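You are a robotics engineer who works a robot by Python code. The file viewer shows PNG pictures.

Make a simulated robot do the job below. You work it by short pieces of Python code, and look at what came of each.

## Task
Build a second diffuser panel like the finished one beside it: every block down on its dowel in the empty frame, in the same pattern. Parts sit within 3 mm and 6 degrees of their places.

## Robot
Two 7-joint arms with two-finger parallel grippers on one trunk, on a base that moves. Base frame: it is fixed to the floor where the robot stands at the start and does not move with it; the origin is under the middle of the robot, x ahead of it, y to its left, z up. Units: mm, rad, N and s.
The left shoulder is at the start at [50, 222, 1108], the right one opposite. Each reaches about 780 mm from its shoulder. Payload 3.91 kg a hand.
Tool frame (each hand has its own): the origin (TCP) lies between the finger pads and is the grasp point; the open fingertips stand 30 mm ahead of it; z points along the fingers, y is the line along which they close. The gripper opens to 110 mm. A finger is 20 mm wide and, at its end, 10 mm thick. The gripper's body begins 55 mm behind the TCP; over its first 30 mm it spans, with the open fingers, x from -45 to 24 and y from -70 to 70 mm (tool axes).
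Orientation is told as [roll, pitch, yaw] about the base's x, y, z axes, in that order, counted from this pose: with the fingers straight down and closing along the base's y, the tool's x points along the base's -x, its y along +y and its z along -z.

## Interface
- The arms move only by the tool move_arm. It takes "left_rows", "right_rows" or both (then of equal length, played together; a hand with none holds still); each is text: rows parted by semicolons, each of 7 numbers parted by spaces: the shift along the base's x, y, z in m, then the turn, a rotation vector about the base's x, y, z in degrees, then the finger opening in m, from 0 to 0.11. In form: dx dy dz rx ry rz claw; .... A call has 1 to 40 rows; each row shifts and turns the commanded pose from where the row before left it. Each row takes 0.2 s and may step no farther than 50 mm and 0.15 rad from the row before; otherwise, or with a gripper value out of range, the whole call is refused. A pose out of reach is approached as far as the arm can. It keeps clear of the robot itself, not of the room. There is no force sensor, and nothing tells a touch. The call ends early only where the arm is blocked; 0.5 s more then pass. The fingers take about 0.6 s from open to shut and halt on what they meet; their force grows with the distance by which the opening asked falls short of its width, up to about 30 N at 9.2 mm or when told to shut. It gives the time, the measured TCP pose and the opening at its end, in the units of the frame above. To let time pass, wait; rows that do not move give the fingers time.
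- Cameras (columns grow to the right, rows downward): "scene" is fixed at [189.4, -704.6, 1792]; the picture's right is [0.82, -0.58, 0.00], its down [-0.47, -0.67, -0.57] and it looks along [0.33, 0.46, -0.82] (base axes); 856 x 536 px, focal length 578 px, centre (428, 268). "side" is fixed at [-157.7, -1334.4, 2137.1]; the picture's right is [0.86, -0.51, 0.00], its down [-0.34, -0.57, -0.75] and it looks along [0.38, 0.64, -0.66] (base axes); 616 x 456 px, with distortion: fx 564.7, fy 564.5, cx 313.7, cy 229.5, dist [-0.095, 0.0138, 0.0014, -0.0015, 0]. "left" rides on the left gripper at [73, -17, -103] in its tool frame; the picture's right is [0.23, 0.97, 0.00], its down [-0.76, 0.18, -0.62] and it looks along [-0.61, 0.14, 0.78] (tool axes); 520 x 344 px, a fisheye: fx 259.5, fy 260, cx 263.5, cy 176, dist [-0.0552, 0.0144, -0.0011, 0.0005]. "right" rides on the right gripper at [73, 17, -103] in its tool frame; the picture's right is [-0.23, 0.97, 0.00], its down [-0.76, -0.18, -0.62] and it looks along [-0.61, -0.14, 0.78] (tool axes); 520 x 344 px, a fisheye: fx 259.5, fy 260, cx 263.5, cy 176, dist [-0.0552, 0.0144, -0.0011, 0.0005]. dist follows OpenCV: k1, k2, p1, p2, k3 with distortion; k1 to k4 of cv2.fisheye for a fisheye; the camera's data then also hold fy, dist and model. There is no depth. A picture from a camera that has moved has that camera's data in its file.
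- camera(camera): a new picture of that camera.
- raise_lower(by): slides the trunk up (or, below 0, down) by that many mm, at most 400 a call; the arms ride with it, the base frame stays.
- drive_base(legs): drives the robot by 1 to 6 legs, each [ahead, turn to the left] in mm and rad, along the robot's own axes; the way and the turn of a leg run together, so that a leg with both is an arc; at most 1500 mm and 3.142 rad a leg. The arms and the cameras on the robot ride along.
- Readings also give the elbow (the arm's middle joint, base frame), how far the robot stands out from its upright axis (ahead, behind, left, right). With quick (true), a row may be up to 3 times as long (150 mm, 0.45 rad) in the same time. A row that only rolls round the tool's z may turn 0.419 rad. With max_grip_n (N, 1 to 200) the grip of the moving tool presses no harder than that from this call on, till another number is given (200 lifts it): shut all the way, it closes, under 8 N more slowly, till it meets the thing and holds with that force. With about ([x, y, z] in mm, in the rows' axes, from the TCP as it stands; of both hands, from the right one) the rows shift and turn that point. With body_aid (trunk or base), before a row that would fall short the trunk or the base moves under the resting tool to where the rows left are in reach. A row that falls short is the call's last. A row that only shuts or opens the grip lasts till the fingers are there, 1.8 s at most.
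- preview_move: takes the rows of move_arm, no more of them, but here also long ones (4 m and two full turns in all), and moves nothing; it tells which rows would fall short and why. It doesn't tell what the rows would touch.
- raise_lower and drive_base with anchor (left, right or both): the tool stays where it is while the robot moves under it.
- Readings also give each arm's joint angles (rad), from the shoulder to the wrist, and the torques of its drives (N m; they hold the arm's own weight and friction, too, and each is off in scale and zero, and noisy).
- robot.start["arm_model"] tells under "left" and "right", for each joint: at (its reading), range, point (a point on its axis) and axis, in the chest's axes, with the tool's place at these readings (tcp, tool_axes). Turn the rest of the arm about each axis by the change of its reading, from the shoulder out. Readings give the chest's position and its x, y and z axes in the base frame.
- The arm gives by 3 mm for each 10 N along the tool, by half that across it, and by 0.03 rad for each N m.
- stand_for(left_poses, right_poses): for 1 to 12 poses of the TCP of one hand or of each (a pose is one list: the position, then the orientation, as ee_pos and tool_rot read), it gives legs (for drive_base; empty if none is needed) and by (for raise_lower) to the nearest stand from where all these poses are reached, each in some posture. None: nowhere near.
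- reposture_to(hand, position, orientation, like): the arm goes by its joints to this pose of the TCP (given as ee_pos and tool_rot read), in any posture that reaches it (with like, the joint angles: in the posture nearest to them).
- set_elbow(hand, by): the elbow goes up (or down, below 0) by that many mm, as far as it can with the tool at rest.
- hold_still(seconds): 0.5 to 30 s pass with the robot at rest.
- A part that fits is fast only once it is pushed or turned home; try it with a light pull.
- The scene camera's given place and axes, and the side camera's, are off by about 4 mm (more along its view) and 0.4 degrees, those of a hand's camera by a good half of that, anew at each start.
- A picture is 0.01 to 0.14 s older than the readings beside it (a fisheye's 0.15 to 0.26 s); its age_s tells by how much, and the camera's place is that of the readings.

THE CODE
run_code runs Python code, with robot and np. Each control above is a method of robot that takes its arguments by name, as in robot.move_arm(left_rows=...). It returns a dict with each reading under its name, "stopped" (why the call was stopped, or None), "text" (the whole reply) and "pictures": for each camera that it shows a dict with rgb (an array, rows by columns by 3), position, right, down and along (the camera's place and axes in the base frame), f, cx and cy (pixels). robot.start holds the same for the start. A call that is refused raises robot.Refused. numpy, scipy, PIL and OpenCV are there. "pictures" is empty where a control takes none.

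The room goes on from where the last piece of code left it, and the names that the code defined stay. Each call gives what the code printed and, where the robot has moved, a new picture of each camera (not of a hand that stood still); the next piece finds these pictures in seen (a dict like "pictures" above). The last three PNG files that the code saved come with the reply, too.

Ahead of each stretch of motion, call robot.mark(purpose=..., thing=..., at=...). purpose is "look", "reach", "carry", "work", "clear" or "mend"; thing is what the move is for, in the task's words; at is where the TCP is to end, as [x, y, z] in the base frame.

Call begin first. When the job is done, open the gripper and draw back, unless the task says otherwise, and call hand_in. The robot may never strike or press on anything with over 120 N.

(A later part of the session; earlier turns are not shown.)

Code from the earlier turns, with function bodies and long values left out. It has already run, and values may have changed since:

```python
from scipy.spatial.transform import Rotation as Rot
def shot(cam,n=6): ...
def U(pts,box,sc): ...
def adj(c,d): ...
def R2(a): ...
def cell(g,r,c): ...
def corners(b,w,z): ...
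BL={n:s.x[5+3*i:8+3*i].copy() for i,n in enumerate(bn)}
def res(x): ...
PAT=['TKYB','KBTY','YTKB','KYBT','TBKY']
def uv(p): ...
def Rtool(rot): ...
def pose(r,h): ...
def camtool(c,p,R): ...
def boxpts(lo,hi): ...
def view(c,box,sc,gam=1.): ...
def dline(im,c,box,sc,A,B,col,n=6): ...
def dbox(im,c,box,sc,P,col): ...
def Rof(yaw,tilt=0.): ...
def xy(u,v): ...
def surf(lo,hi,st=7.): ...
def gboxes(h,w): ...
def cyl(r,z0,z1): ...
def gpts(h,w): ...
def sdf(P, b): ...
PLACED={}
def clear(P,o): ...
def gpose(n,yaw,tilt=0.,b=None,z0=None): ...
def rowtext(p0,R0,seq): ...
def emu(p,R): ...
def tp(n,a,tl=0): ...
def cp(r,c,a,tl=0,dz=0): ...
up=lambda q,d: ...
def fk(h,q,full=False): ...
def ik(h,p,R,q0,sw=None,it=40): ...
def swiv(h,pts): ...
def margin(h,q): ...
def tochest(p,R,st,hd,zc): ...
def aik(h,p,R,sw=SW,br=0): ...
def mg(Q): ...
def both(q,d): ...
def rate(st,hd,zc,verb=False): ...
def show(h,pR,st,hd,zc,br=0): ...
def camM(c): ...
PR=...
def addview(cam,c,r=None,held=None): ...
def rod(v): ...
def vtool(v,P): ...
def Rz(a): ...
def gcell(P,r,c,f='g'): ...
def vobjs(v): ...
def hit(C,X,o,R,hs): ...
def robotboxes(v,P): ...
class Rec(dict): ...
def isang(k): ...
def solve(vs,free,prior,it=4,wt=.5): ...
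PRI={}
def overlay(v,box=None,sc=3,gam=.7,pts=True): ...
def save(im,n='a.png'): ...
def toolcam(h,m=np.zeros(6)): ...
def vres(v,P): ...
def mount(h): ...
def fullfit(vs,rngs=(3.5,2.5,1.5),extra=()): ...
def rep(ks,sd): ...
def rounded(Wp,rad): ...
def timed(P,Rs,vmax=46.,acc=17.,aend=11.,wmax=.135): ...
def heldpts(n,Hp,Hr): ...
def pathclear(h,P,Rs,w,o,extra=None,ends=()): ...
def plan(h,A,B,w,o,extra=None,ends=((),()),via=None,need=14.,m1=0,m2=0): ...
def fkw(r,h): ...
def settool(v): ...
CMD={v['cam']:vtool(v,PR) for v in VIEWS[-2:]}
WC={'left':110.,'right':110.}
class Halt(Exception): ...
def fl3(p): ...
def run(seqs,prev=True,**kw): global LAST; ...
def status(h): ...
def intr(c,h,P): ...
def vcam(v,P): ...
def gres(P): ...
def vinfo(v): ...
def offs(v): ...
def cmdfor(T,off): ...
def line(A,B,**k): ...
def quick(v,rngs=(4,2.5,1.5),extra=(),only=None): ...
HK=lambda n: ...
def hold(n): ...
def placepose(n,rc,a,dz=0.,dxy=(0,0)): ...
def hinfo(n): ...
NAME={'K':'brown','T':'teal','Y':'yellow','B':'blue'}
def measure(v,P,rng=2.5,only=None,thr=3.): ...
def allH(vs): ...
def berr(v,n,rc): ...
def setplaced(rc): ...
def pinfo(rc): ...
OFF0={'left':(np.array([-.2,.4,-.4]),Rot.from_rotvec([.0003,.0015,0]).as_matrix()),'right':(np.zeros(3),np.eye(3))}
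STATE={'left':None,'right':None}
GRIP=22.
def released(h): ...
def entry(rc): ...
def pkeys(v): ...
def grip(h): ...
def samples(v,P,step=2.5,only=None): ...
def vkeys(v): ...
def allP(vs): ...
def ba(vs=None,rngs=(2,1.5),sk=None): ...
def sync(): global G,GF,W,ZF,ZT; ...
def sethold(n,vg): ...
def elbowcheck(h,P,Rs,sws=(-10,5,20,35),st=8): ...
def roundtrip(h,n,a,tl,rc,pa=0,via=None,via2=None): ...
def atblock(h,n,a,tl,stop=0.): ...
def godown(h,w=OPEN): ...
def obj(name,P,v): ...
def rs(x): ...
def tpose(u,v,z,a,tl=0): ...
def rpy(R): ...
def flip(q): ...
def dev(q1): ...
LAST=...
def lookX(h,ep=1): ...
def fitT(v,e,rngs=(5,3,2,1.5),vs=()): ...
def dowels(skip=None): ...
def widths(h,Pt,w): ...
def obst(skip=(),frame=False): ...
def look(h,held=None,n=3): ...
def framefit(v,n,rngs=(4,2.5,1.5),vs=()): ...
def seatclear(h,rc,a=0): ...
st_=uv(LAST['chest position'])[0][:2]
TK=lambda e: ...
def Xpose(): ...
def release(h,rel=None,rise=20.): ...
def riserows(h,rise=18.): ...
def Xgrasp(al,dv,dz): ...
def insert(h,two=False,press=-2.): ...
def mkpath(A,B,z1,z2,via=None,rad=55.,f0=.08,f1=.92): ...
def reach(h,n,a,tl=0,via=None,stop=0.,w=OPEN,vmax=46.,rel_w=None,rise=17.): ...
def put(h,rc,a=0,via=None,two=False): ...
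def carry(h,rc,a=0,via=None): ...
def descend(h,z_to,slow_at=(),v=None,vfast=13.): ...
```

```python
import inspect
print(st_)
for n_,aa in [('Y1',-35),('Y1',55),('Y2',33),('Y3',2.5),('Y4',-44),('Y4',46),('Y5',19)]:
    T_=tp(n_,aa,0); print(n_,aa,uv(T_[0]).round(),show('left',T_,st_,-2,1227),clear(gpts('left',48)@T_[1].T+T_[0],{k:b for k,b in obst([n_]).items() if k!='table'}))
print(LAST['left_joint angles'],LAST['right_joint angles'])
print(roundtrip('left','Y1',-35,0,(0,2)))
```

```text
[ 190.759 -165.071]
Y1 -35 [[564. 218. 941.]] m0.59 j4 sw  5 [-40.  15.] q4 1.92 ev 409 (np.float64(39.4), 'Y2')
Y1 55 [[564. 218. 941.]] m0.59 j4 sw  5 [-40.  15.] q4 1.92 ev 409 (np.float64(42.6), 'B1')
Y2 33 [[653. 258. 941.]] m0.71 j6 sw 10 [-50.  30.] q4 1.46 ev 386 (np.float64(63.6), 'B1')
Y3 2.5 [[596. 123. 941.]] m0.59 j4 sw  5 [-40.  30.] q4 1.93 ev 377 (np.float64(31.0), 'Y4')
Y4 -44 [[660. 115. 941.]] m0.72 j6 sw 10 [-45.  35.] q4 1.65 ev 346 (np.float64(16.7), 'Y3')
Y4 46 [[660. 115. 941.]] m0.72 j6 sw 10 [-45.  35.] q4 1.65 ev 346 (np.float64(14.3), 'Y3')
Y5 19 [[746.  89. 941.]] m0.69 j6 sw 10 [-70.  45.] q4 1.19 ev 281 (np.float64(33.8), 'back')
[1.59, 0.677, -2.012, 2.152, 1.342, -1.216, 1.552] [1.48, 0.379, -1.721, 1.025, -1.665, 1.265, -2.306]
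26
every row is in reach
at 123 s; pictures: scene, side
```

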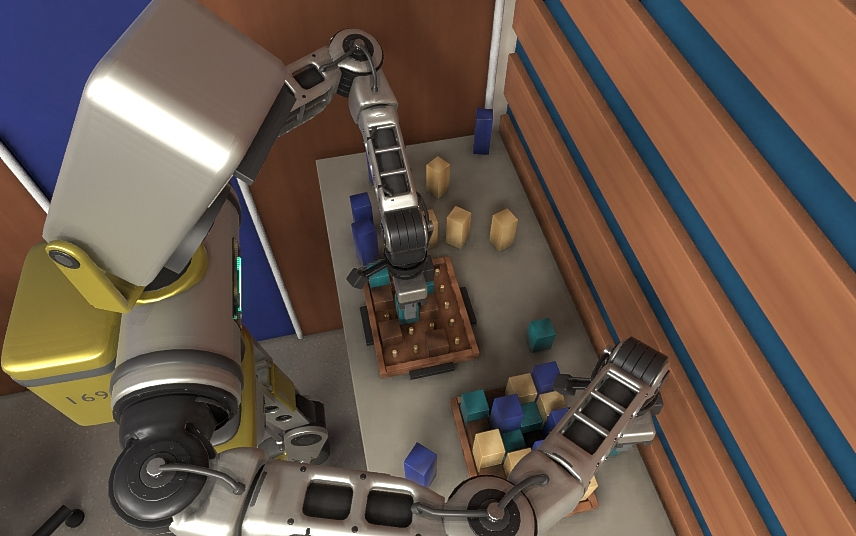

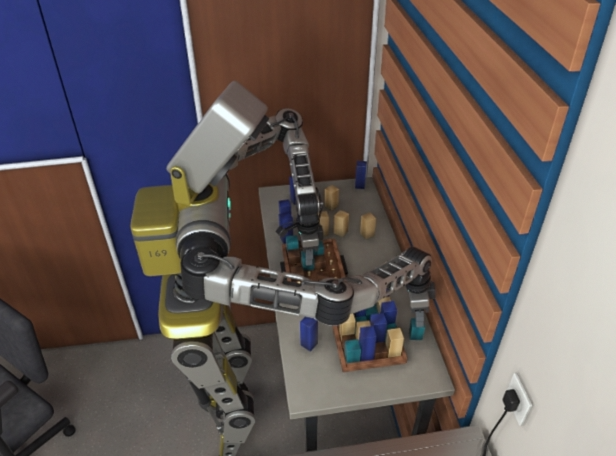

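```python
vv=reach('left','Y1',-35)
print(PLACED)
```

```text
reach Y1 {'up': 30, 'down': 45, 'minclear': (np.float64(5.8), 'Y1')}
 released, width 42.8 t 124.0
 t127.1 left err [ 2.2  1.6 -0.7] [-4. -1.  4.] w 48.1 q [ 1.67  1.41 -2.03  1.91  1.47 -1.23 -0.06] elb [ 323.  343. 1228.] zc 1230.2
 view 69 left n834 med 0.26 d [ 0.4 -0.3  3.1 -0.9 -0.8 -1. ] true-cmd [2.78 0.83 2.22] [-4.7 -1.4  2. ]
 grasp err (tool x,y,z) [-0.8   3.35 -2.32] block upd [-0.36  -0.131 -0.003]
{(2, 2): 1, (0, 1): 1, (3, 0): 1, (4, 2): 1, (1, 0): 1, (0, 0): 1, (1, 2): 1, (2, 1): 1}
at 127 s; pictures: scene, left, side
```

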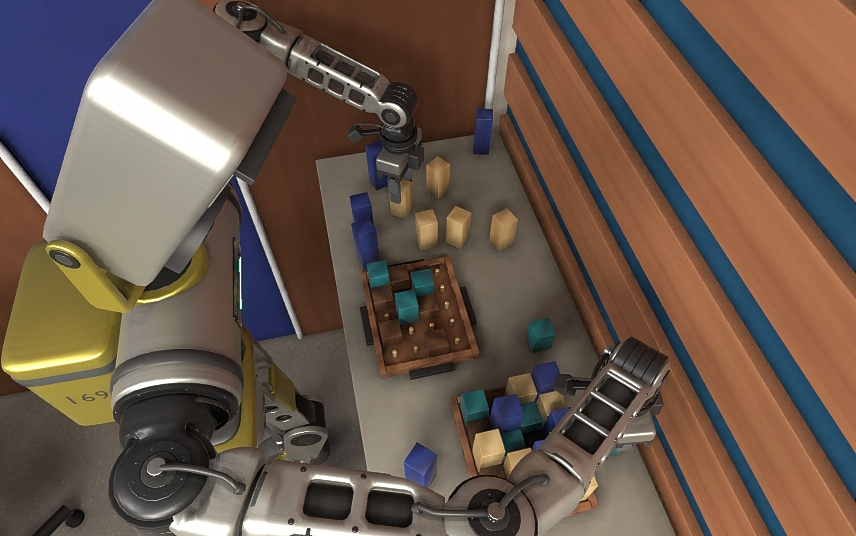

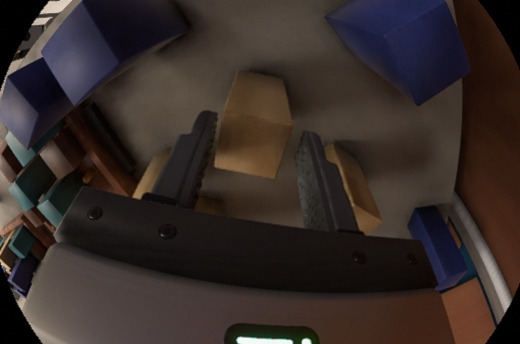

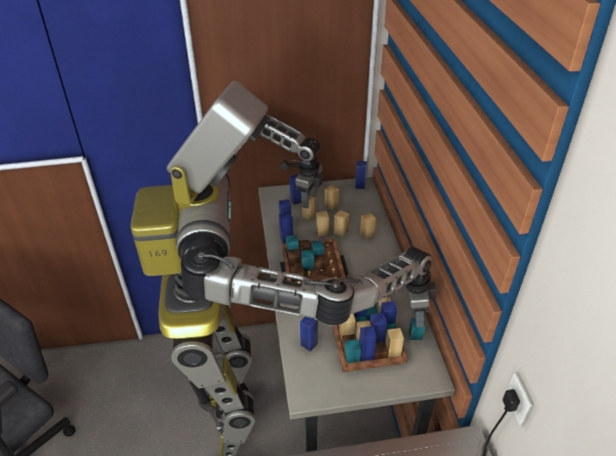

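```python
robot.mark(purpose='reach',thing='teal block',at=fl3(tp('T5',-11,9)[0]))
vv=godown('right')
```

```text
t128.5 right err [-0.1 -0.8 -0.6] [2. 3. 3.] w 47.9 q [ 1.41  0.35 -1.74  0.95 -1.68  1.19 -2.34] elb [ 511. -484. 1181.] zc 1230.2
 view 70 right n257 med 0.17 d [-1.1 -0.2  0.7  1.1 -0.9 -1.2] true-cmd [-0.49 -1.78  0.34] [2.  2.8 1.5]
 grasp err (tool x,y,z) [-1.03 -1.38 -0.14] block upd [-0.141  0.029  0.004]
at 129 s; pictures: scene, right, side
```

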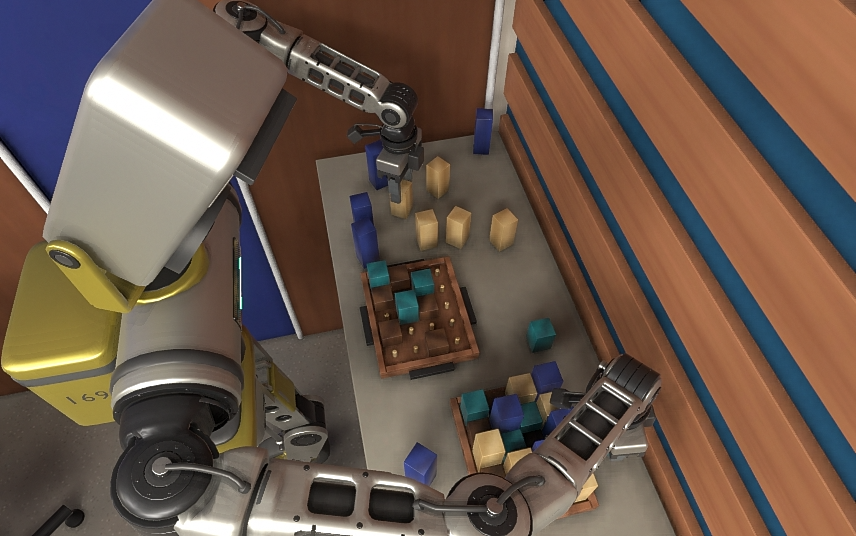

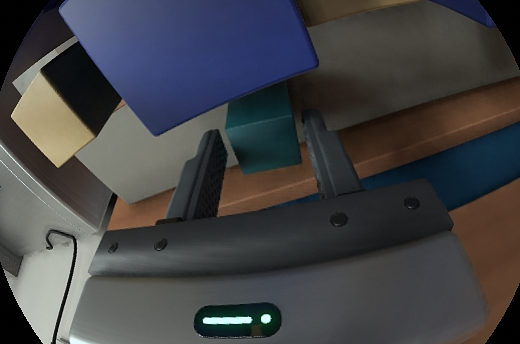

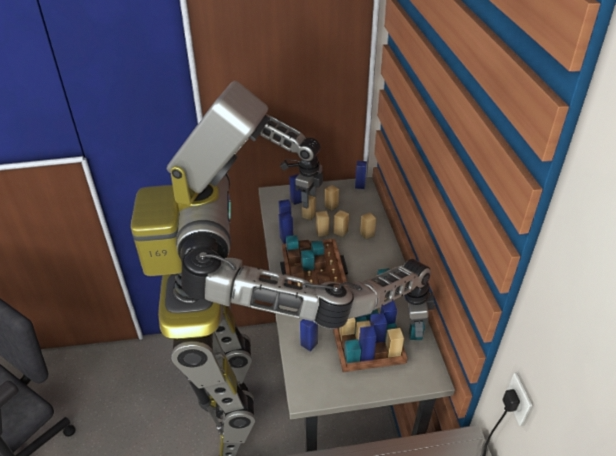

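```python
for rc_ in [(4,0),(3,3)]:
    for tl_ in (0,9):
        print(rc_,tl_,show('right',cp(*rc_,0,tl_,0),st_,-2,1230),'|',show('right',cp(*rc_,0,tl_,60),st_,-2,1230))
for tl_ in (0,5,10):
    T_=tp('T4',1,tl_);print(tl_,show('right',T_,st_,-2,1230),clear(gpts('right',48)@T_[1].T+T_[0],{k:b for k,b in obst(['T4']).items() if k!='table'}))
```

```text
(4, 0) 0 m0.49 j2 sw -5 [-40.  60.] q4 1.87 ev -216 | m0.49 j2 sw  0 [-30.  70.] q4 1.92 ev -217
(4, 0) 9 m0.47 j2 sw -5 [-40.  55.] q4 1.96 ev -216 | m0.45 j6 sw  0 [-25.  65.] q4 2.02 ev -220
(3, 3) 0 m0.34 j2 sw-10 [-60.  55.] q4 1.33 ev -214 | m0.35 j2 sw -5 [-40.  60.] q4 1.39 ev -218
(3, 3) 9 m0.37 j2 sw-15 [-70.  55.] q4 1.47 ev -213 | m0.37 j2 sw -5 [-45.  60.] q4 1.52 ev -219
0 m0.18 j2 sw -5 [-70.  50.] q4 0.50 ev -220 (np.float64(35.0), 'F03')
5 m0.29 j2 sw -5 [-70.  50.] q4 0.73 ev -236 (np.float64(34.9), 'F03')
10 m0.35 j2 sw -5 [-70.  55.] q4 0.90 ev -241 (np.float64(34.8), 'F03')
at 129 s; pictures: none, as the robot has not moved
```

```python
vv=put('right',(4,0),0,two=True)
```

```text
width 34.8
 view 71 right n216 med 0.31 d [-0.9  0.2  0.1  1.8  1.2 -0.4] true-cmd [ 0.04 -1.02  0.48] [3.3 4.1 2.3]
 hold before closing [-0.59 -0.48 15.75] [  0.2 151.8  -5.5]
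 held [-0.24 -0.3  15.1 ] [  0.8 151.4  -1.6]
 clearance at seat (np.float64(6.3), 'P30')
 carry {'up': 150, 'down': 70, 'minclear': (np.float64(15.5), 'F03')}
 t133.6 right err [-0.1  0.4 -1.8] [ 1. -4. -3.] w 34.8 q [ 1.56  0.04 -1.81  1.99 -1.83  1.41 -1.18] elb [ 533. -392. 1221.] zc 1229.0
 frame [539.04 -46.49] -2.1
 view 72 right n1211 med 0.19 d [-0.5  0.9  2.1  0.5 -0.6 -0. ] true-cmd [-0.48  0.15  0.71] [ 1.  -3.1 -3. ]
 held [-0.33 -0.42 15.28] [ -0.2 149.1   0. ]
 block bottom vs seat (u,v,z) [-0.14  1.23 38.28] yaw,pitch,roll mrad [-4.6 -4.8  3.3]
  nbrs ['K(3, 0) u0.51 v-0.08 z0.00 a0.0deg']
 t134.7 right err [ 0.3 -1.2  0.2] [-1.  3. -4.] w 34.8 q [ 1.52  0.03 -1.85  1.97 -1.86  1.39 -1.18] elb [ 531. -388. 1208.] zc 1229.0
 frame [539.12 -46.52] -2.3
 view 73 right n1133 med 0.21 d [-0.8  0.8  0.6  0.4 -0.7 -0.9] true-cmd [-1.53 -0.09  1.01] [-0.2  2.8 -4.9]
 block bottom vs seat (u,v,z) [-1.44 -0.49 19.38] yaw,pitch,roll mrad [-3.5  4.2 -4.5]
 t135.8 right err [ 0.  -0.3  2.8] [-4. -4.  1.] w 34.8 q [ 1.49  0.02 -1.89  1.95 -1.92  1.36 -1.18] elb [ 531. -389. 1199.] zc 1229.2
 frame [539.11 -46.57] -1.9
 view 74 right n972 med 0.24 d [-0.8  0.6 -0.6  1.   0.1 -1.1] true-cmd [-0.86 -0.35  2.14] [-2.7 -1.9  0.5]
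 held [-0.31 -0.49 15.36] [  1.5 149.8  -2.2]
 block bottom vs seat (u,v,z) [ 0.51 -0.02 -0.05] yaw,pitch,roll mrad [ 3.3 -3.7 -1.3]
at 136 s; pictures: scene, right, side
```

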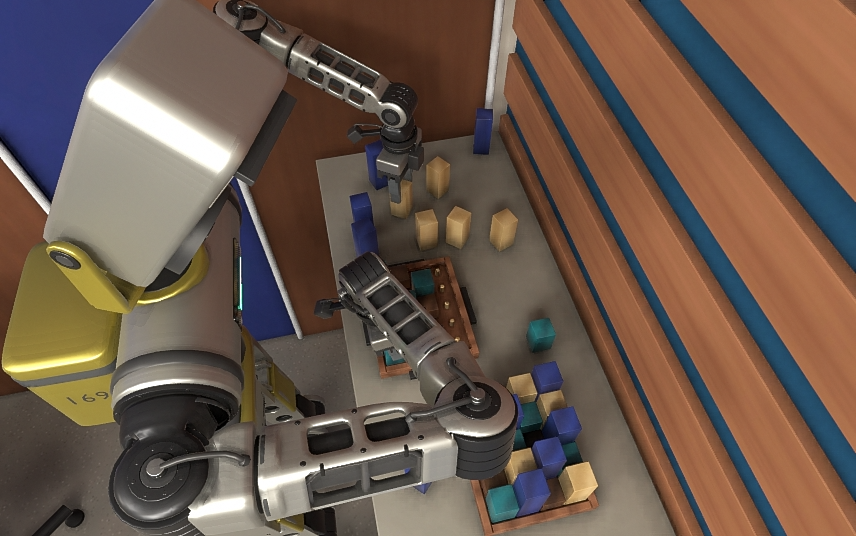

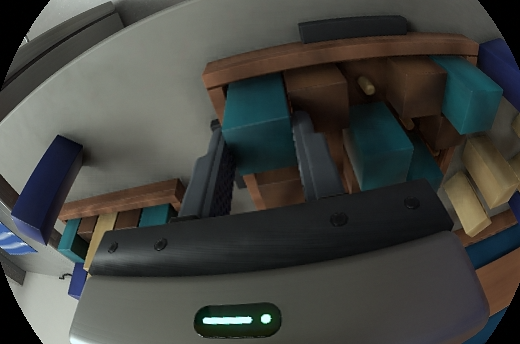

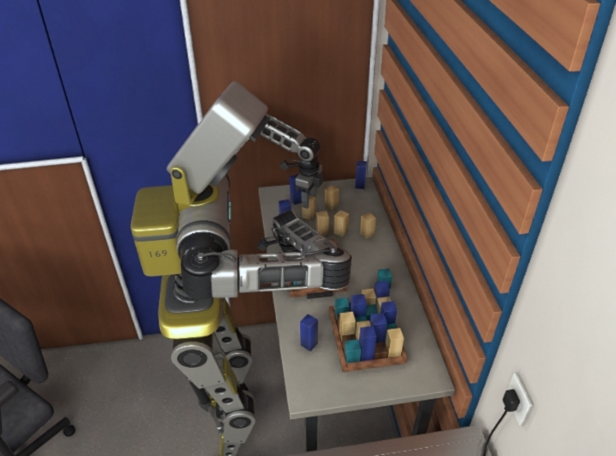

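```python
vv=reach('right','T4',1,10)
```

```text
reach T4 {'up': 30, 'down': 45, 'minclear': (np.float64(4.9), 'T4')}
 released, width 42.9 t 136.4
 t139.7 right err [-2.3 -1.4  1.7] [-3. -3.  3.] w 47.9 q [ 1.42 -0.06 -1.8   0.91 -1.71  1.21 -2.16] elb [ 525. -362. 1181.] zc 1229.0
 view 75 right n353 med 0.24 d [-0.8  0.7 -1.2  1.2  0.7 -0.2] true-cmd [-2.63 -0.68 -0.01] [-1.8  0.   1.6]
 grasp err (tool x,y,z) [ 2.29 -0.67  0.21] block upd [ 0.244  0.124 -0.002]
at 140 s; pictures: scene, right, side
```

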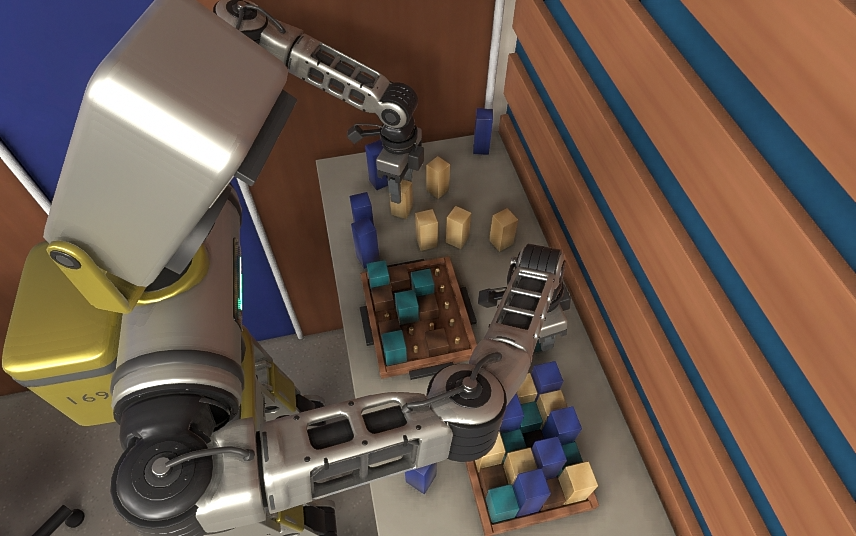

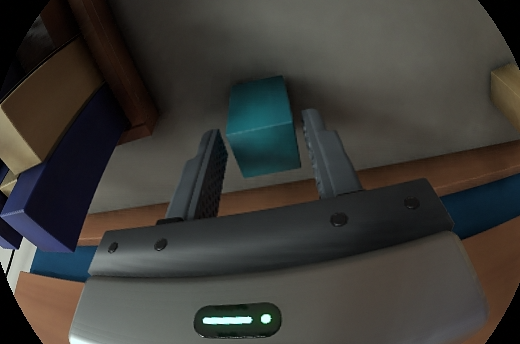

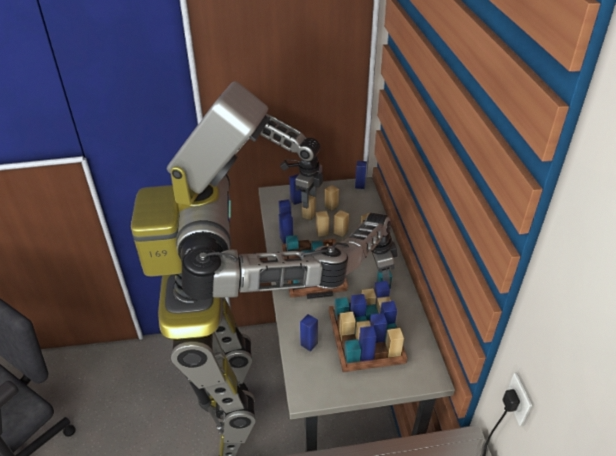

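```python
vv=put('right',(3,3),0,two=True)
```

```text
width 34.7
 view 76 right n310 med 0.31 d [-1.1  0.1  0.   1.   0.5 -0.2] true-cmd [-3.13 -0.91  0.2 ] [-2.9 -1.3  1.5]
 hold before closing [-4.02 -0.73 16.24] [ -1.8 176.8   5.9]
 held [-3.95 -0.52 16.29] [  1.  172.5   0.3]
 clearance at seat (np.float64(10.9), 'P42')
 carry {'up': 15, 'down': 25, 'minclear': (np.float64(13.3), 'table')}
 t142.6 right err [-1.1  0.2 -0.1] [-2. -3.  1.] w 34.7 q [ 1.55 -0.05 -1.79  1.53 -1.76  1.36 -1.55] elb [ 531. -363. 1222.] zc 1229.0
 frame [539.05 -46.78] -2.3
 view 77 right n1312 med 0.17 d [-0.9  0.7  1.1 -0.5  0.5 -0.5] true-cmd [-1.78  0.8   0.36] [-2.5 -1.5 -1.2]
 held [-4.18 -0.57 16.47] [ -0.  174.6   0.4]
 block bottom vs seat (u,v,z) [-1.47  1.3  37.96] yaw,pitch,roll mrad [-0.9 -0.3 -0.7]
  nbrs []
 t143.7 right err [ 0.1  0.2 -0.5] [-4. -2.  0.] w 34.7 q [ 1.52 -0.06 -1.82  1.51 -1.79  1.33 -1.55] elb [ 530. -365. 1210.] zc 1229.0
 frame [539.09 -46.87] -2.1
 view 78 right n1227 med 0.18 d [-1.  -0.5  1.6 -0.3  0.3 -1.2] true-cmd [-0.85 -1.32  1.43] [-3.1 -0.8 -1.4]
 block bottom vs seat (u,v,z) [ 0.84 -1.18 19.61] yaw,pitch,roll mrad [-1.4 10.6 -1. ]
 t144.8 right err [ 2.2 -1.2  2. ] [-4. -5. -1.] w 34.7 q [ 1.49 -0.07 -1.85  1.5  -1.83  1.3  -1.53] elb [ 527. -361. 1200.] zc 1229.2
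 frame [539.11 -46.62] -2.1
 view 79 right n1188 med 0.23 d [-1.7  0.6 -0.3  3.6 -0.  -0.7] true-cmd [-0.74 -0.57  1.86] [-1.1 -4.9 -2.1]
 held [-4.71 -0.7  16.78] [ -0.6 181.4  -1.1]
 block bottom vs seat (u,v,z) [ 0.41  0.32 -0.24] yaw,pitch,roll mrad [ 0.  -6.4  4. ]
at 145 s; pictures: scene, right, side
```

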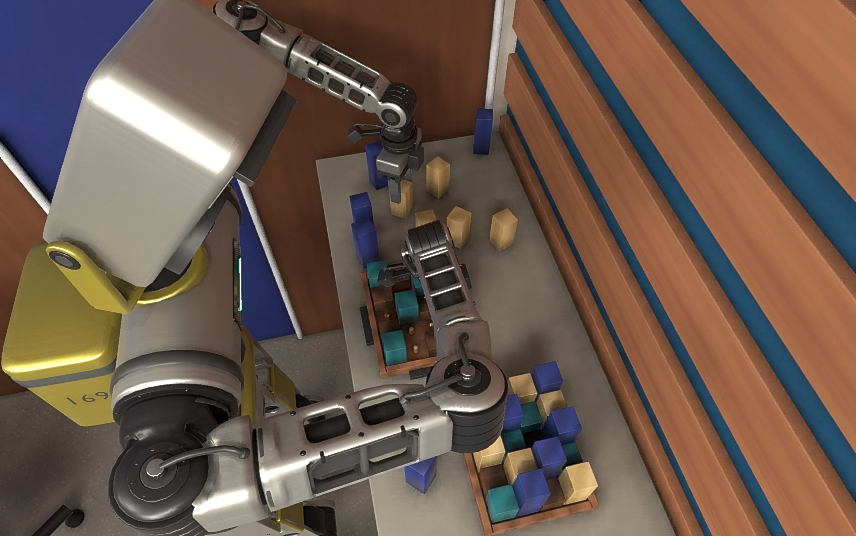

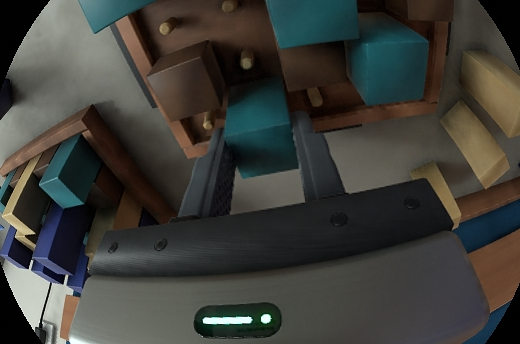

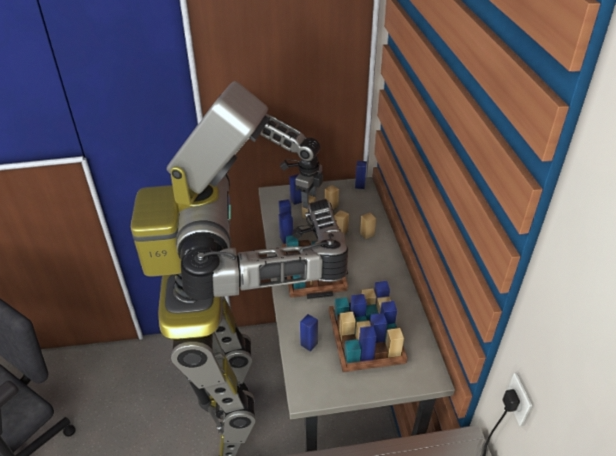

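```python
for aa in (44,-46):
  for tl_ in (0,-8):
    T_=tp('B5',aa,tl_);print(aa,tl_,uv(T_[0]).round(),show('right',T_,st_,-2,1229),'|',show('right',up(T_,50),st_,-2,1229),clear(gpts('right',48)@T_[1].T+T_[0],{k:b for k,b in obst(['B5']).items() if k!='table'}))
print(roundtrip('right','B5',44,0,(4,1)))
print(roundtrip('right','B5',-46,0,(4,1)))
print(robot.start['arm_model']['right'])
```

```text
44 0 [[ 481. -337.  966.]] m0.17 j4 sw-20 [-30.  40.] q4 2.34 ev -473 | m0.13 j4 sw-20 [-25.  40.] q4 2.38 ev -481 (np.float64(56.4), 'F20')
44 -8 [[ 484. -335.  964.]] m0.27 j4 sw-10 [-20.  45.] q4 2.25 ev -438 | m0.23 j4 sw -5 [-15.  45.] q4 2.28 ev -447 (np.float64(54.1), 'F20')
-46 0 [[ 481. -337.  966.]] m0.17 j4 sw-20 [-30.  40.] q4 2.34 ev -473 | m0.13 j4 sw-20 [-25.  40.] q4 2.38 ev -481 (np.float64(55.7), 'F20')
-46 -8 [[ 484. -339.  964.]] m0.23 j4 sw-20 [-35.  35.] q4 2.28 ev -503 | m0.20 j4 sw-20 [-30.  35.] q4 2.31 ev -508 (np.float64(53.5), 'F20')
28
every row is in reach
28
every row is in reach
{'at': [-0.0199, 2.31675, 0.57509, 2.30069, -0.68888, 1.4022, -2.25392], 'range': [[-1.15192, 2.96706], [-0.40143, 2.56563], [-2.56563, 2.56563], [0.03491, 2.51327], [-2.86234, 2.86234], [-2.00713, 2.00713], [-3.00197, 3.00197]], 'point': [[50.0, -157.8, 0.0], [50.0, -222.2, 0.0], [51.2, -287.8, 60.6], [71.0, -433.4, 209.6], [139.8, -369.0, 209.4], [261.6, -219.2, 176.6], [261.6, -219.1, 121.6]], 'axis': [[0.0, -1.0, 0.0], [-0.9998, 0.0, 0.02], [0.0135, -0.7344, 0.6785], [-0.5316, 0.5695, 0.627], [0.6221, 0.7649, -0.1672], [-0.7757, 0.631, 0.0003], [0.0001, 0.0006, -1.0]], 'slides': [False, False, False, False, False, False, False], 'tcp': [261.7, -219.1, -13.4], 'tool_axes': [[-1.0, -0.0002, -0.0001], [-0.0002, 1.0, 0.0006], [0.0001, 0.0006, -1.0]]}
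at 145 s; pictures: scene, side
```

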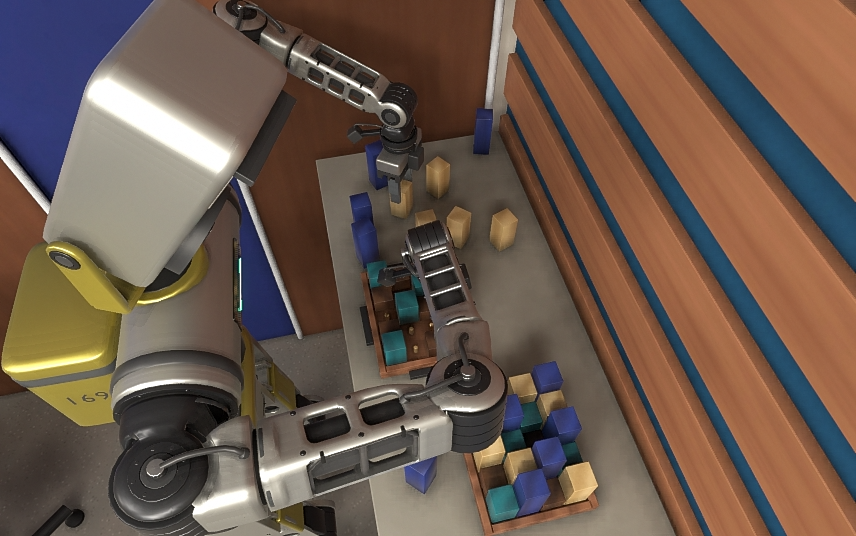

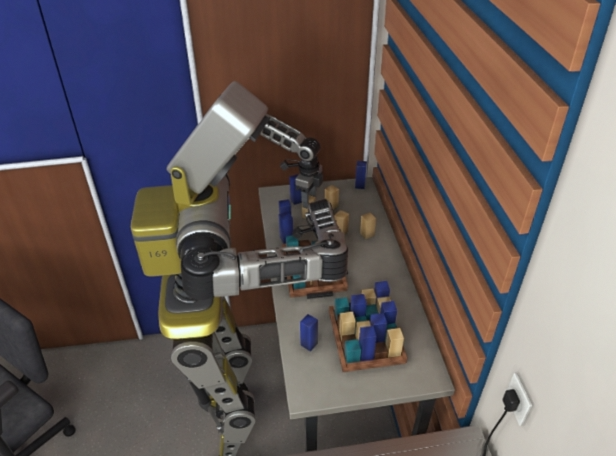

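```python
vv=reach('right','B5',44,0)
```

```text
reach B5 {'up': 30, 'down': 45, 'minclear': (np.float64(5.3), 'B5')}
 released, width 42.9 t 145.8
 t149.3 right err [-0.7  1.  -0.7] [-0.  5.  2.] w 47.9 q [ 1.62  0.85 -1.94  2.34 -1.78  1.32 -2.44] elb [ 437. -606. 1233.] zc 1228.0
 view 80 right n387 med 0.25 d [-1.1 -0.   0.7  1.5  1.1 -1.5] true-cmd [-1.3   0.85 -0.19] [1.3 6.1 0.4]
 grasp err (tool x,y,z) [-0.03  1.88  0.39] block upd [-0.12   0.098 -0.001]
at 149 s; pictures: scene, right, side
```

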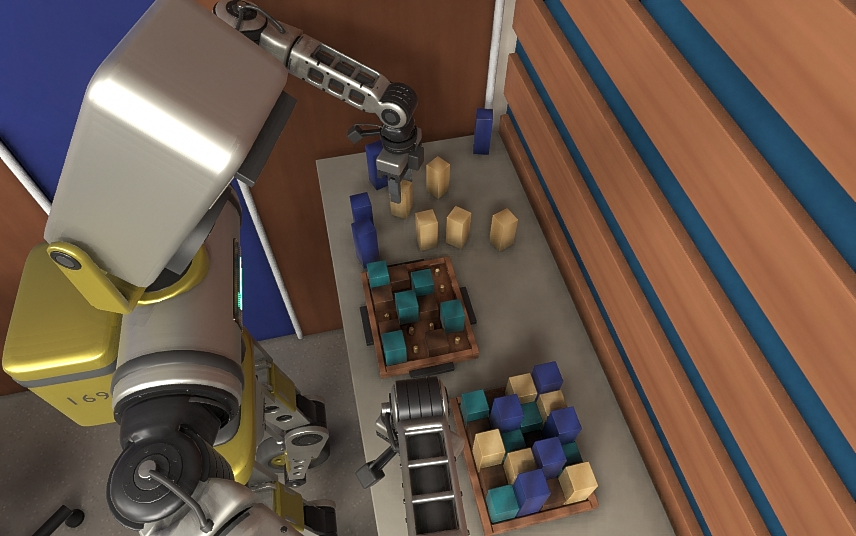

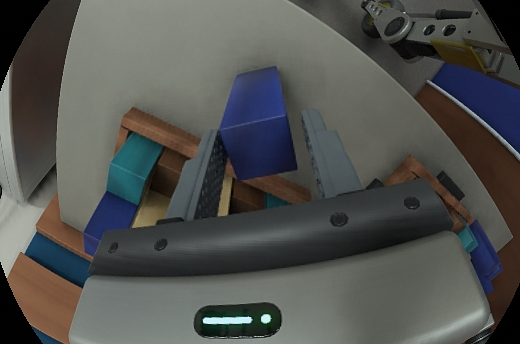

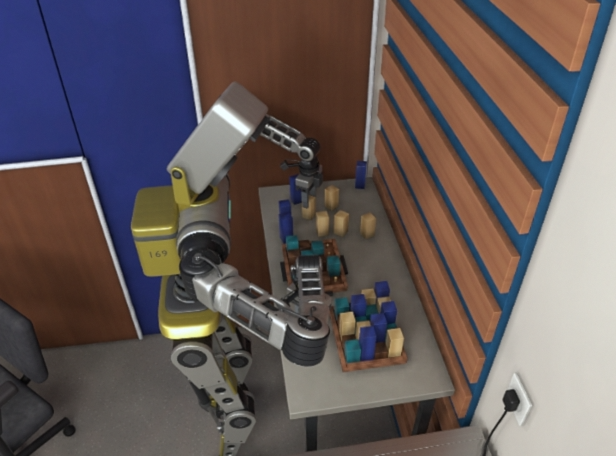

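```python
vv=atblock('left','Y1',-35,0)
for rc_ in [(4,3),(3,1),(2,0),(1,3),(0,2)]:
    p_,R_=cp(*rc_,0,0,0)
    print(rc_,show('left',cp(*rc_,0,0,0),st_,-2,1228),'|',show('left',cp(*rc_,0,0,70),st_,-2,1228))
```

```text
view 81 left n790 med 0.27 d [-0.1  0.5 -0.8 -1.2 -1.   0.5] true-cmd [ 2.13  0.73 -1.82] [-4.5 -3.5  3.4]
 grasp err (tool x,y,z) [-0.53  2.93  1.72] block upd [-0.16  -0.089 -0.004]
(4, 3) m0.70 j6 sw 10 [-40.  55.] q4 1.78 ev 219 | m0.66 j6 sw 15 [-25.  60.] q4 1.82 ev 218
(3, 1) m0.37 j4 sw-10 [-35.  50.] q4 2.14 ev 267 | m0.33 j4 sw -5 [-25.  60.] q4 2.18 ev 264
(2, 0) m0.18 j4 sw-20 [-30.  45.] q4 2.33 ev 306 | m0.13 j4 sw-15 [-20.  50.] q4 2.38 ev 302
(1, 3) m0.57 j4 sw  5 [-35.  40.] q4 1.95 ev 310 | m0.53 j4 sw 10 [-25.  45.] q4 1.98 ev 312
(0, 2) m0.39 j4 sw-10 [-35.  35.] q4 2.12 ev 346 | m0.35 j4 sw -5 [-25.  35.] q4 2.16 ev 349
at 149 s; pictures: none, as the robot has not moved
```

```python
def grip(h):
    s=STATE[h];n=s['n']
    if abs(s['e'][1])>4.5 or abs(s['e'][0])>4 or abs(s['e'][2])>5: raise Halt('grasp off')
    p,R=CMD[h];seq=[]
    if abs(s['e'][1])>1.8:
        p=p-R[:,1]*s['e'][1]*.8;seq=[(p,R,WC[h])]
    robot.mark(purpose='reach',thing=NAME[n[0]]+' block',at=fl3(p))
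    run({h:seq+[(p,R,GRIP)]},prev=False);w=LAST[h+'_gripper_width'];print(' width',w)
    if not 34<w<37: raise Halt('width')
    v=look(h);keep={n+k:PR[n+k] for k in 'xya'}
    for k,sg in zip('xya',[.8,.8,.02]): PRI[n+k]=(PR[n+k],sg)
    quick(v,(4,2.5,1.5),[n+k for k in 'xya']);BL[n]=np.array([PR[n+k] for k in 'xya']);vinfo(v)
    sethold(n,v);PR.update(keep);v['loose'].pop(n);v['held']=n
    quick(v,(2,1.5),HK(n));hinfo(n);s['vc']=v
    for k in keep: PRI.pop(k)
vv=put('left',(4,3),0,two=True)
```

```text
width 35.1
 view 82 left n813 med 0.26 d [-0.2  0.5 -1.2 -0.9 -0.6  1.6] true-cmd [ 2.17  0.9  -1.78] [-4.6 -4.   3.7]
 hold before closing [ 0.91 -0.36 12.32] [ 0.8  2.5 16.9]
 held [ 0.73 -0.06 12.62] [2.6 1.1 2.5]
 clearance at seat (np.float64(5.2), 'P33')
 carry {'up': 105, 'down': 25, 'minclear': (np.float64(25.5), 'Y3')}
 t153.6 left err [ 0.8  1.3 -1.7] [2. 1. 0.] w 35.1 q [ 1.78  0.42 -1.88  1.82  1.7  -1.31  1.39] elb [ 528.  148. 1280.] zc 1227.2
 frame [539.01 -46.63] -0.1
 view 83 left n1580 med 0.18 d [-1.2  0.3  2.  -0.2 -0.2  1.2] true-cmd [0.01 1.21 0.16] [0.9 1.1 1.5]
 held [ 0.96 -0.07 12.45] [ 4.4 -0.5  2.4]
 block bottom vs seat (u,v,z) [-0.96  1.34 63.44] yaw,pitch,roll mrad [-0.3  2.7  0.7]
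  nbrs ['K(4, 2) u0.04 v0.49 z0.00 a-0.1deg', 'T(3, 3) u0.13 v0.53 z0.00 a0.0deg']
 t155.4 left err [ 1.4 -1.2 -2. ] [-1. -4. -2.] w 35.1 q [ 1.71  0.39 -1.95  1.79  1.62 -1.23  1.41] elb [ 535.  137. 1259.] zc 1226.9
 frame [539.1  -46.76] 0.7
 view 84 left n1492 med 0.21 d [-0.8 -0.5 -0.6 -1.1 -0.1 -0.6] true-cmd [ 0.97 -0.63 -1.41] [-2.8 -3.8 -0.2]
 block bottom vs seat (u,v,z) [ 1.75 -0.8  17.26] yaw,pitch,roll mrad [ 0.6 -5.4 -2. ]
 t156.5 left err [1.6 0.6 3.1] [1. 4. 2.] w 35.1 q [ 1.67  0.38 -1.96  1.77  1.6  -1.22  1.4 ] elb [ 538.  140. 1248.] zc 1226.2
 frame [538.97 -46.82] 0.2
 view 85 left n1380 med 0.20 d [-0.3 -1.2 -0.6 -0.9 -0.3 -0.9] true-cmd [ 1.22 -0.69  2.01] [-0.4  1.5  0.7]
 held [ 0.83 -0.03 12.66] [3.7 1.8 0.6]
 block bottom vs seat (u,v,z) [ 0.39 -0.04  0.02] yaw,pitch,roll mrad [1.1 7.7 1.3]
at 157 s; pictures: scene, left, side
```

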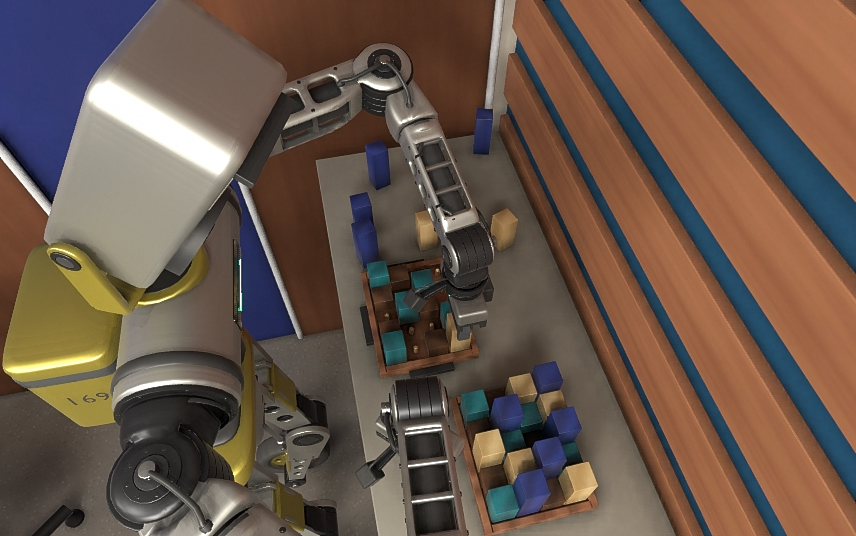

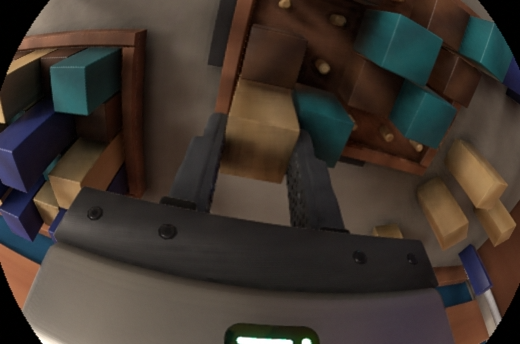

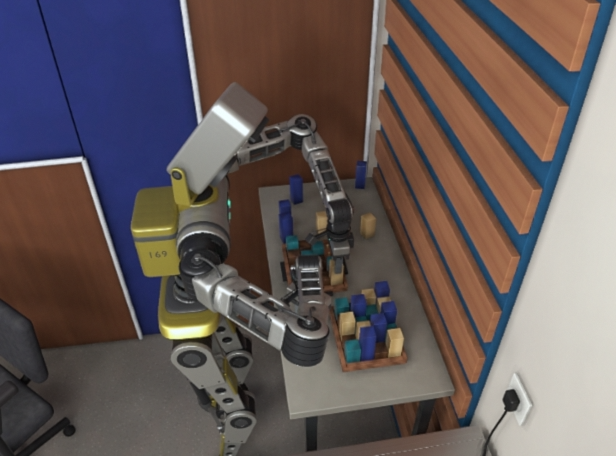

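```python
vv=reach('left','Y3',2.5)
```

```text
reach Y3 {'up': 30, 'down': 45, 'minclear': (np.float64(6.2), 'P43')}
 released, width 43.0 t 157.2
 t160.5 left err [ 1.2 -0.5 -1. ] [-3. -5.  0.] w 48.1 q [ 1.73  1.11 -2.11  1.92  1.49 -1.18  0.89] elb [ 404.  309. 1242.] zc 1228.7
 view 86 left n601 med 0.25 d [ 0.   0.7 -0.2 -0.5  0.8 -0.5] true-cmd [ 0.53  0.88 -1.11] [-2.3 -3.6 -0.3]
 grasp err (tool x,y,z) [-0.24  1.33  1.01] block upd [-0.016 -0.111  0.018]
at 160 s; pictures: scene, left, side
```

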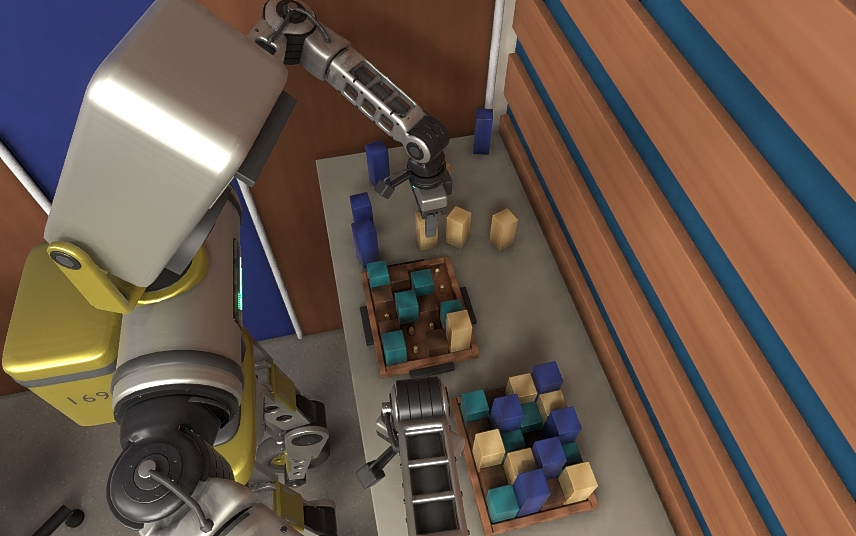

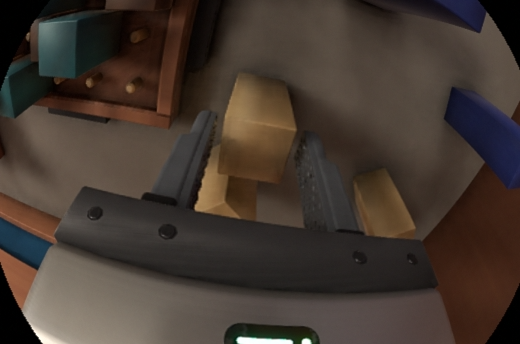

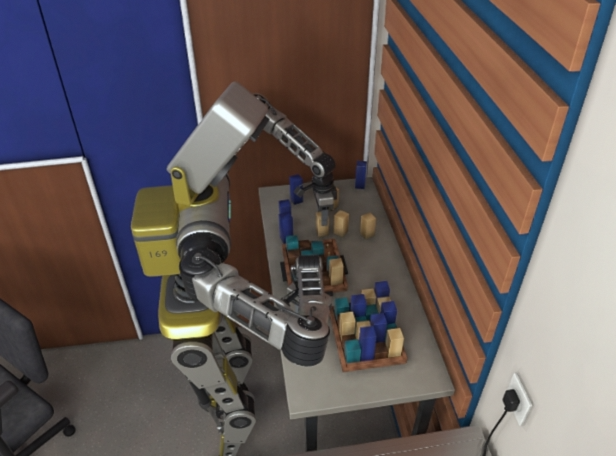

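```python
vv=put('left',(3,1),0,two=True)
```

```text
width 34.9
 view 87 left n556 med 0.26 d [-0.5 -0.  -0.9 -0.2  0.9 -1.3] true-cmd [ 0.26 -0.01 -1.58] [-2.3 -4.2 -0.4]
 hold before closing [ 0.2   0.16 12.52] [  1.3   1.8 -26.9]
 held [ 0.47 -0.1  12.01] [ 3.   0.9 -2.4]
 clearance at seat (np.float64(4.6), 'P21')
 carry {'up': 75, 'down': 25, 'minclear': (np.float64(18.5), 'P12')}
 t164.1 left err [ 0.5  0.2 -0.6] [-5. -0. -1.] w 34.9 q [ 1.83  0.57 -1.93  2.18  1.64 -1.27  1.59] elb [ 504.  192. 1292.] zc 1230.5
 frame [539.06 -46.58] -1.0
 view 88 left n1332 med 0.21 d [ 0.3  0.6  1.7 -0.6 -0.1  0.1] true-cmd [0.39 0.32 1.46] [-4.   0.8 -0.9]
 held [ 0.55 -0.13 12.  ] [ 3.8  1.1 -3.8]
 block bottom vs seat (u,v,z) [-0.08  0.13 64.59] yaw,pitch,roll mrad [ 1.7  2.5 -2.8]
  nbrs ['K(3, 0) u0.47 v-0.24 z0.00 a0.1deg', 'T(2, 1) u0.85 v0.24 z0.00 a0.6deg']
 t165.6 left err [ 2.2  0.8 -0.4] [-5.  5.  2.] w 34.9 q [ 1.74  0.55 -2.    2.15  1.5  -1.21  1.61] elb [ 516.  185. 1264.] zc 1230.5
 frame [538.9  -46.61] -0.1
 view 89 left n1189 med 0.24 d [-0.9 -0.8  1.6 -0.7 -0.4 -1.4] true-cmd [ 1.11 -0.23  1.38] [-6.   4.   0.7]
 block bottom vs seat (u,v,z) [ 0.89 -0.25 20.14] yaw,pitch,roll mrad [ 0.1  3.9 -3.9]
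 t166.7 left err [-0.   0.9  3.2] [-6. -3.  1.] w 34.9 q [ 1.7   0.53 -2.02  2.14  1.44 -1.2   1.64] elb [ 517.  180. 1253.] zc 1230.7
 frame [538.91 -46.45] 0.1
 view 90 left n1160 med 0.25 d [-0.  -0.8 -0.8 -0.9 -0.3 -0.5] true-cmd [0.94 0.1  2.16] [-5.5 -1.8  0.9]
 held [-0.44 -0.08 12.64] [ 0.5  5.5 -1.6]
 block bottom vs seat (u,v,z) [ 1.26  0.74 -0.36] yaw,pitch,roll mrad [-1.9 -2.5  6.9]
at 167 s; pictures: scene, left, side
```

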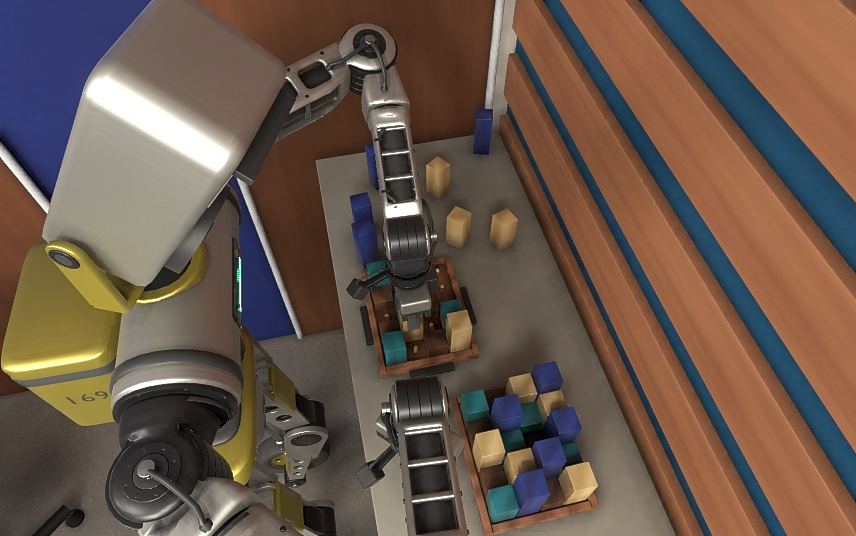

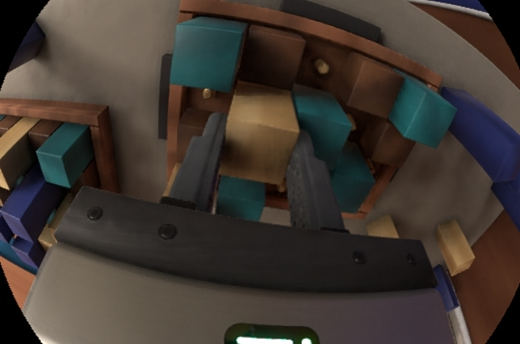

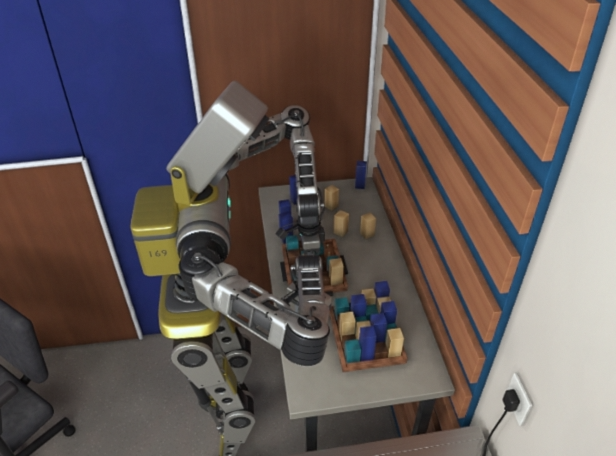

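```python
vv=reach('left','Y4',46)
```

```text
reach Y4 {'up': 30, 'down': 45, 'minclear': (np.float64(5.8), 'Y4')}
 nudged
 released, width 43.0 t 167.6
 t171.1 left err [ 0.6 -0.4 -1.7] [ 1. -3. -1.] w 48.0 q [ 1.71  0.92 -2.09  1.65  1.63 -1.16  1.54] elb [ 450.  275. 1244.] zc 1226.5
 view 91 left n410 med 0.25 d [-0.9 -0.2 -0.1 -0.  -0.4 -0.2] true-cmd [-0.44 -1.08 -1.58] [ 1.6 -2.4 -0.7]
 grasp err (tool x,y,z) [ 0.97 -1.08  1.48] block upd [ 0.09   0.504 -0.002]
at 171 s; pictures: scene, left, side
```

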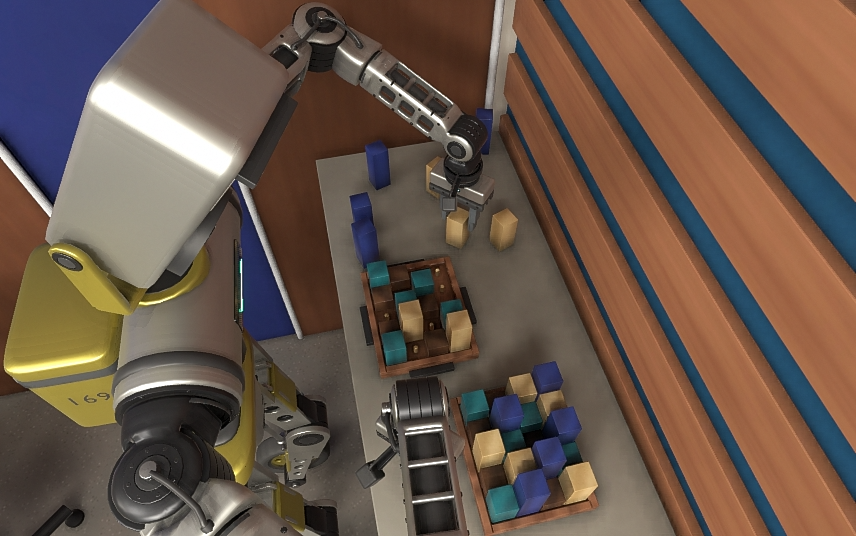

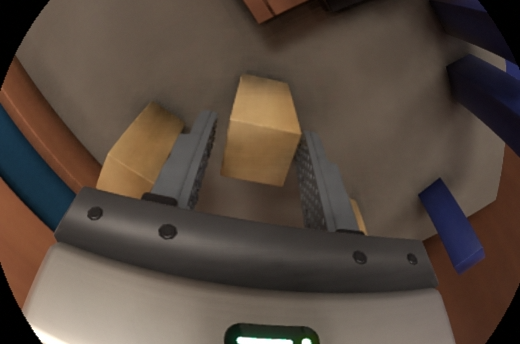

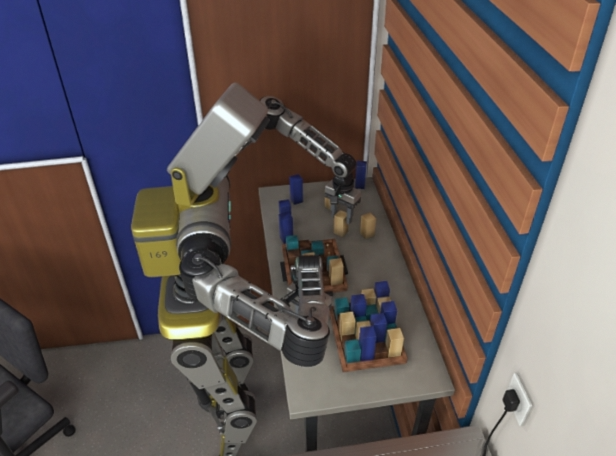

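```python
vv=put('left',(2,0),0,two=True)
```

```text
width 34.9
 view 92 left n407 med 0.22 d [-1.2 -0.1  0.  -0.7 -0.8 -0.6] true-cmd [-0.62 -0.86 -1.48] [ 1.1 -3.2 -1.1]
 hold before closing [-1.01  0.21 12.62] [ 3.2  2.8 -7.6]
 held [-1.33  0.13 12.87] [ 2.8  7.8 -1.1]
 clearance at seat (np.float64(11.2), 'P31')
 carry {'up': 45, 'down': 25, 'minclear': (np.float64(15.6), 'P12')}
 t174.9 left err [ 1.5  0.3 -1. ] [-4. -1.  4.] w 34.9 q [ 1.92  0.74 -1.92  2.39  1.67 -1.31  1.64] elb [ 477.  233. 1302.] zc 1229.3
 frame [538.79 -46.38] -1.1
 view 93 left n1212 med 0.21 d [ 0.1 -0.7  0.2 -0.3 -0.2 -0.2] true-cmd [ 0.62 -0.28 -0.29] [-4.2  1.1  4.4]
 held [-1.38  0.08 12.8 ] [ 2.8 10.6 -1.2]
 block bottom vs seat (u,v,z) [ 0.43 -0.21 87.98] yaw,pitch,roll mrad [ 5.6  5.2 -2.3]
  nbrs ['K(3, 0) u0.33 v0.28 z0.00 a0.4deg', 'K(1, 0) u-0.09 v0.12 z0.00 a-0.2deg', 'T(2, 1) u0.75 v0.31 z0.00 a-0.0deg']
 t176.8 left err [ 1.7  1.6 -0.1] [-3. -1.  2.] w 34.9 q [ 1.77  0.69 -2.06  2.37  1.41 -1.22  1.7 ] elb [ 495.  225. 1270.] zc 1229.0
 frame [538.82 -46.33] -1.7
 view 94 left n993 med 0.20 d [-0.3 -0.4  1.2 -0.3 -0.3  0. ] true-cmd [1.08 0.58 1.36] [-2.4 -0.7  2.1]
 block bottom vs seat (u,v,z) [ 0.21  1.04 20.72] yaw,pitch,roll mrad [-0.6 -3.7  2.2]
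 t177.9 left err [ 0.7 -1.6  2.1] [-3. -6.  0.] w 34.9 q [ 1.72  0.68 -2.08  2.34  1.34 -1.2   1.72] elb [ 494.  221. 1256.] zc 1229.1
 frame [538.99 -46.46] -1.1
 view 95 left n920 med 0.21 d [-0.7  0.9  0.2 -0.9 -0.5 -0.1] true-cmd [0.24 0.04 2.95] [-3.  -6.9 -0.1]
 held [-0.99 -0.07 12.25] [1.8 5.3 0.1]
 block bottom vs seat (u,v,z) [0.28 0.01 1.02] yaw,pitch,roll mrad [-0.5 -8.5  3. ]
at 178 s; pictures: scene, left, side
```

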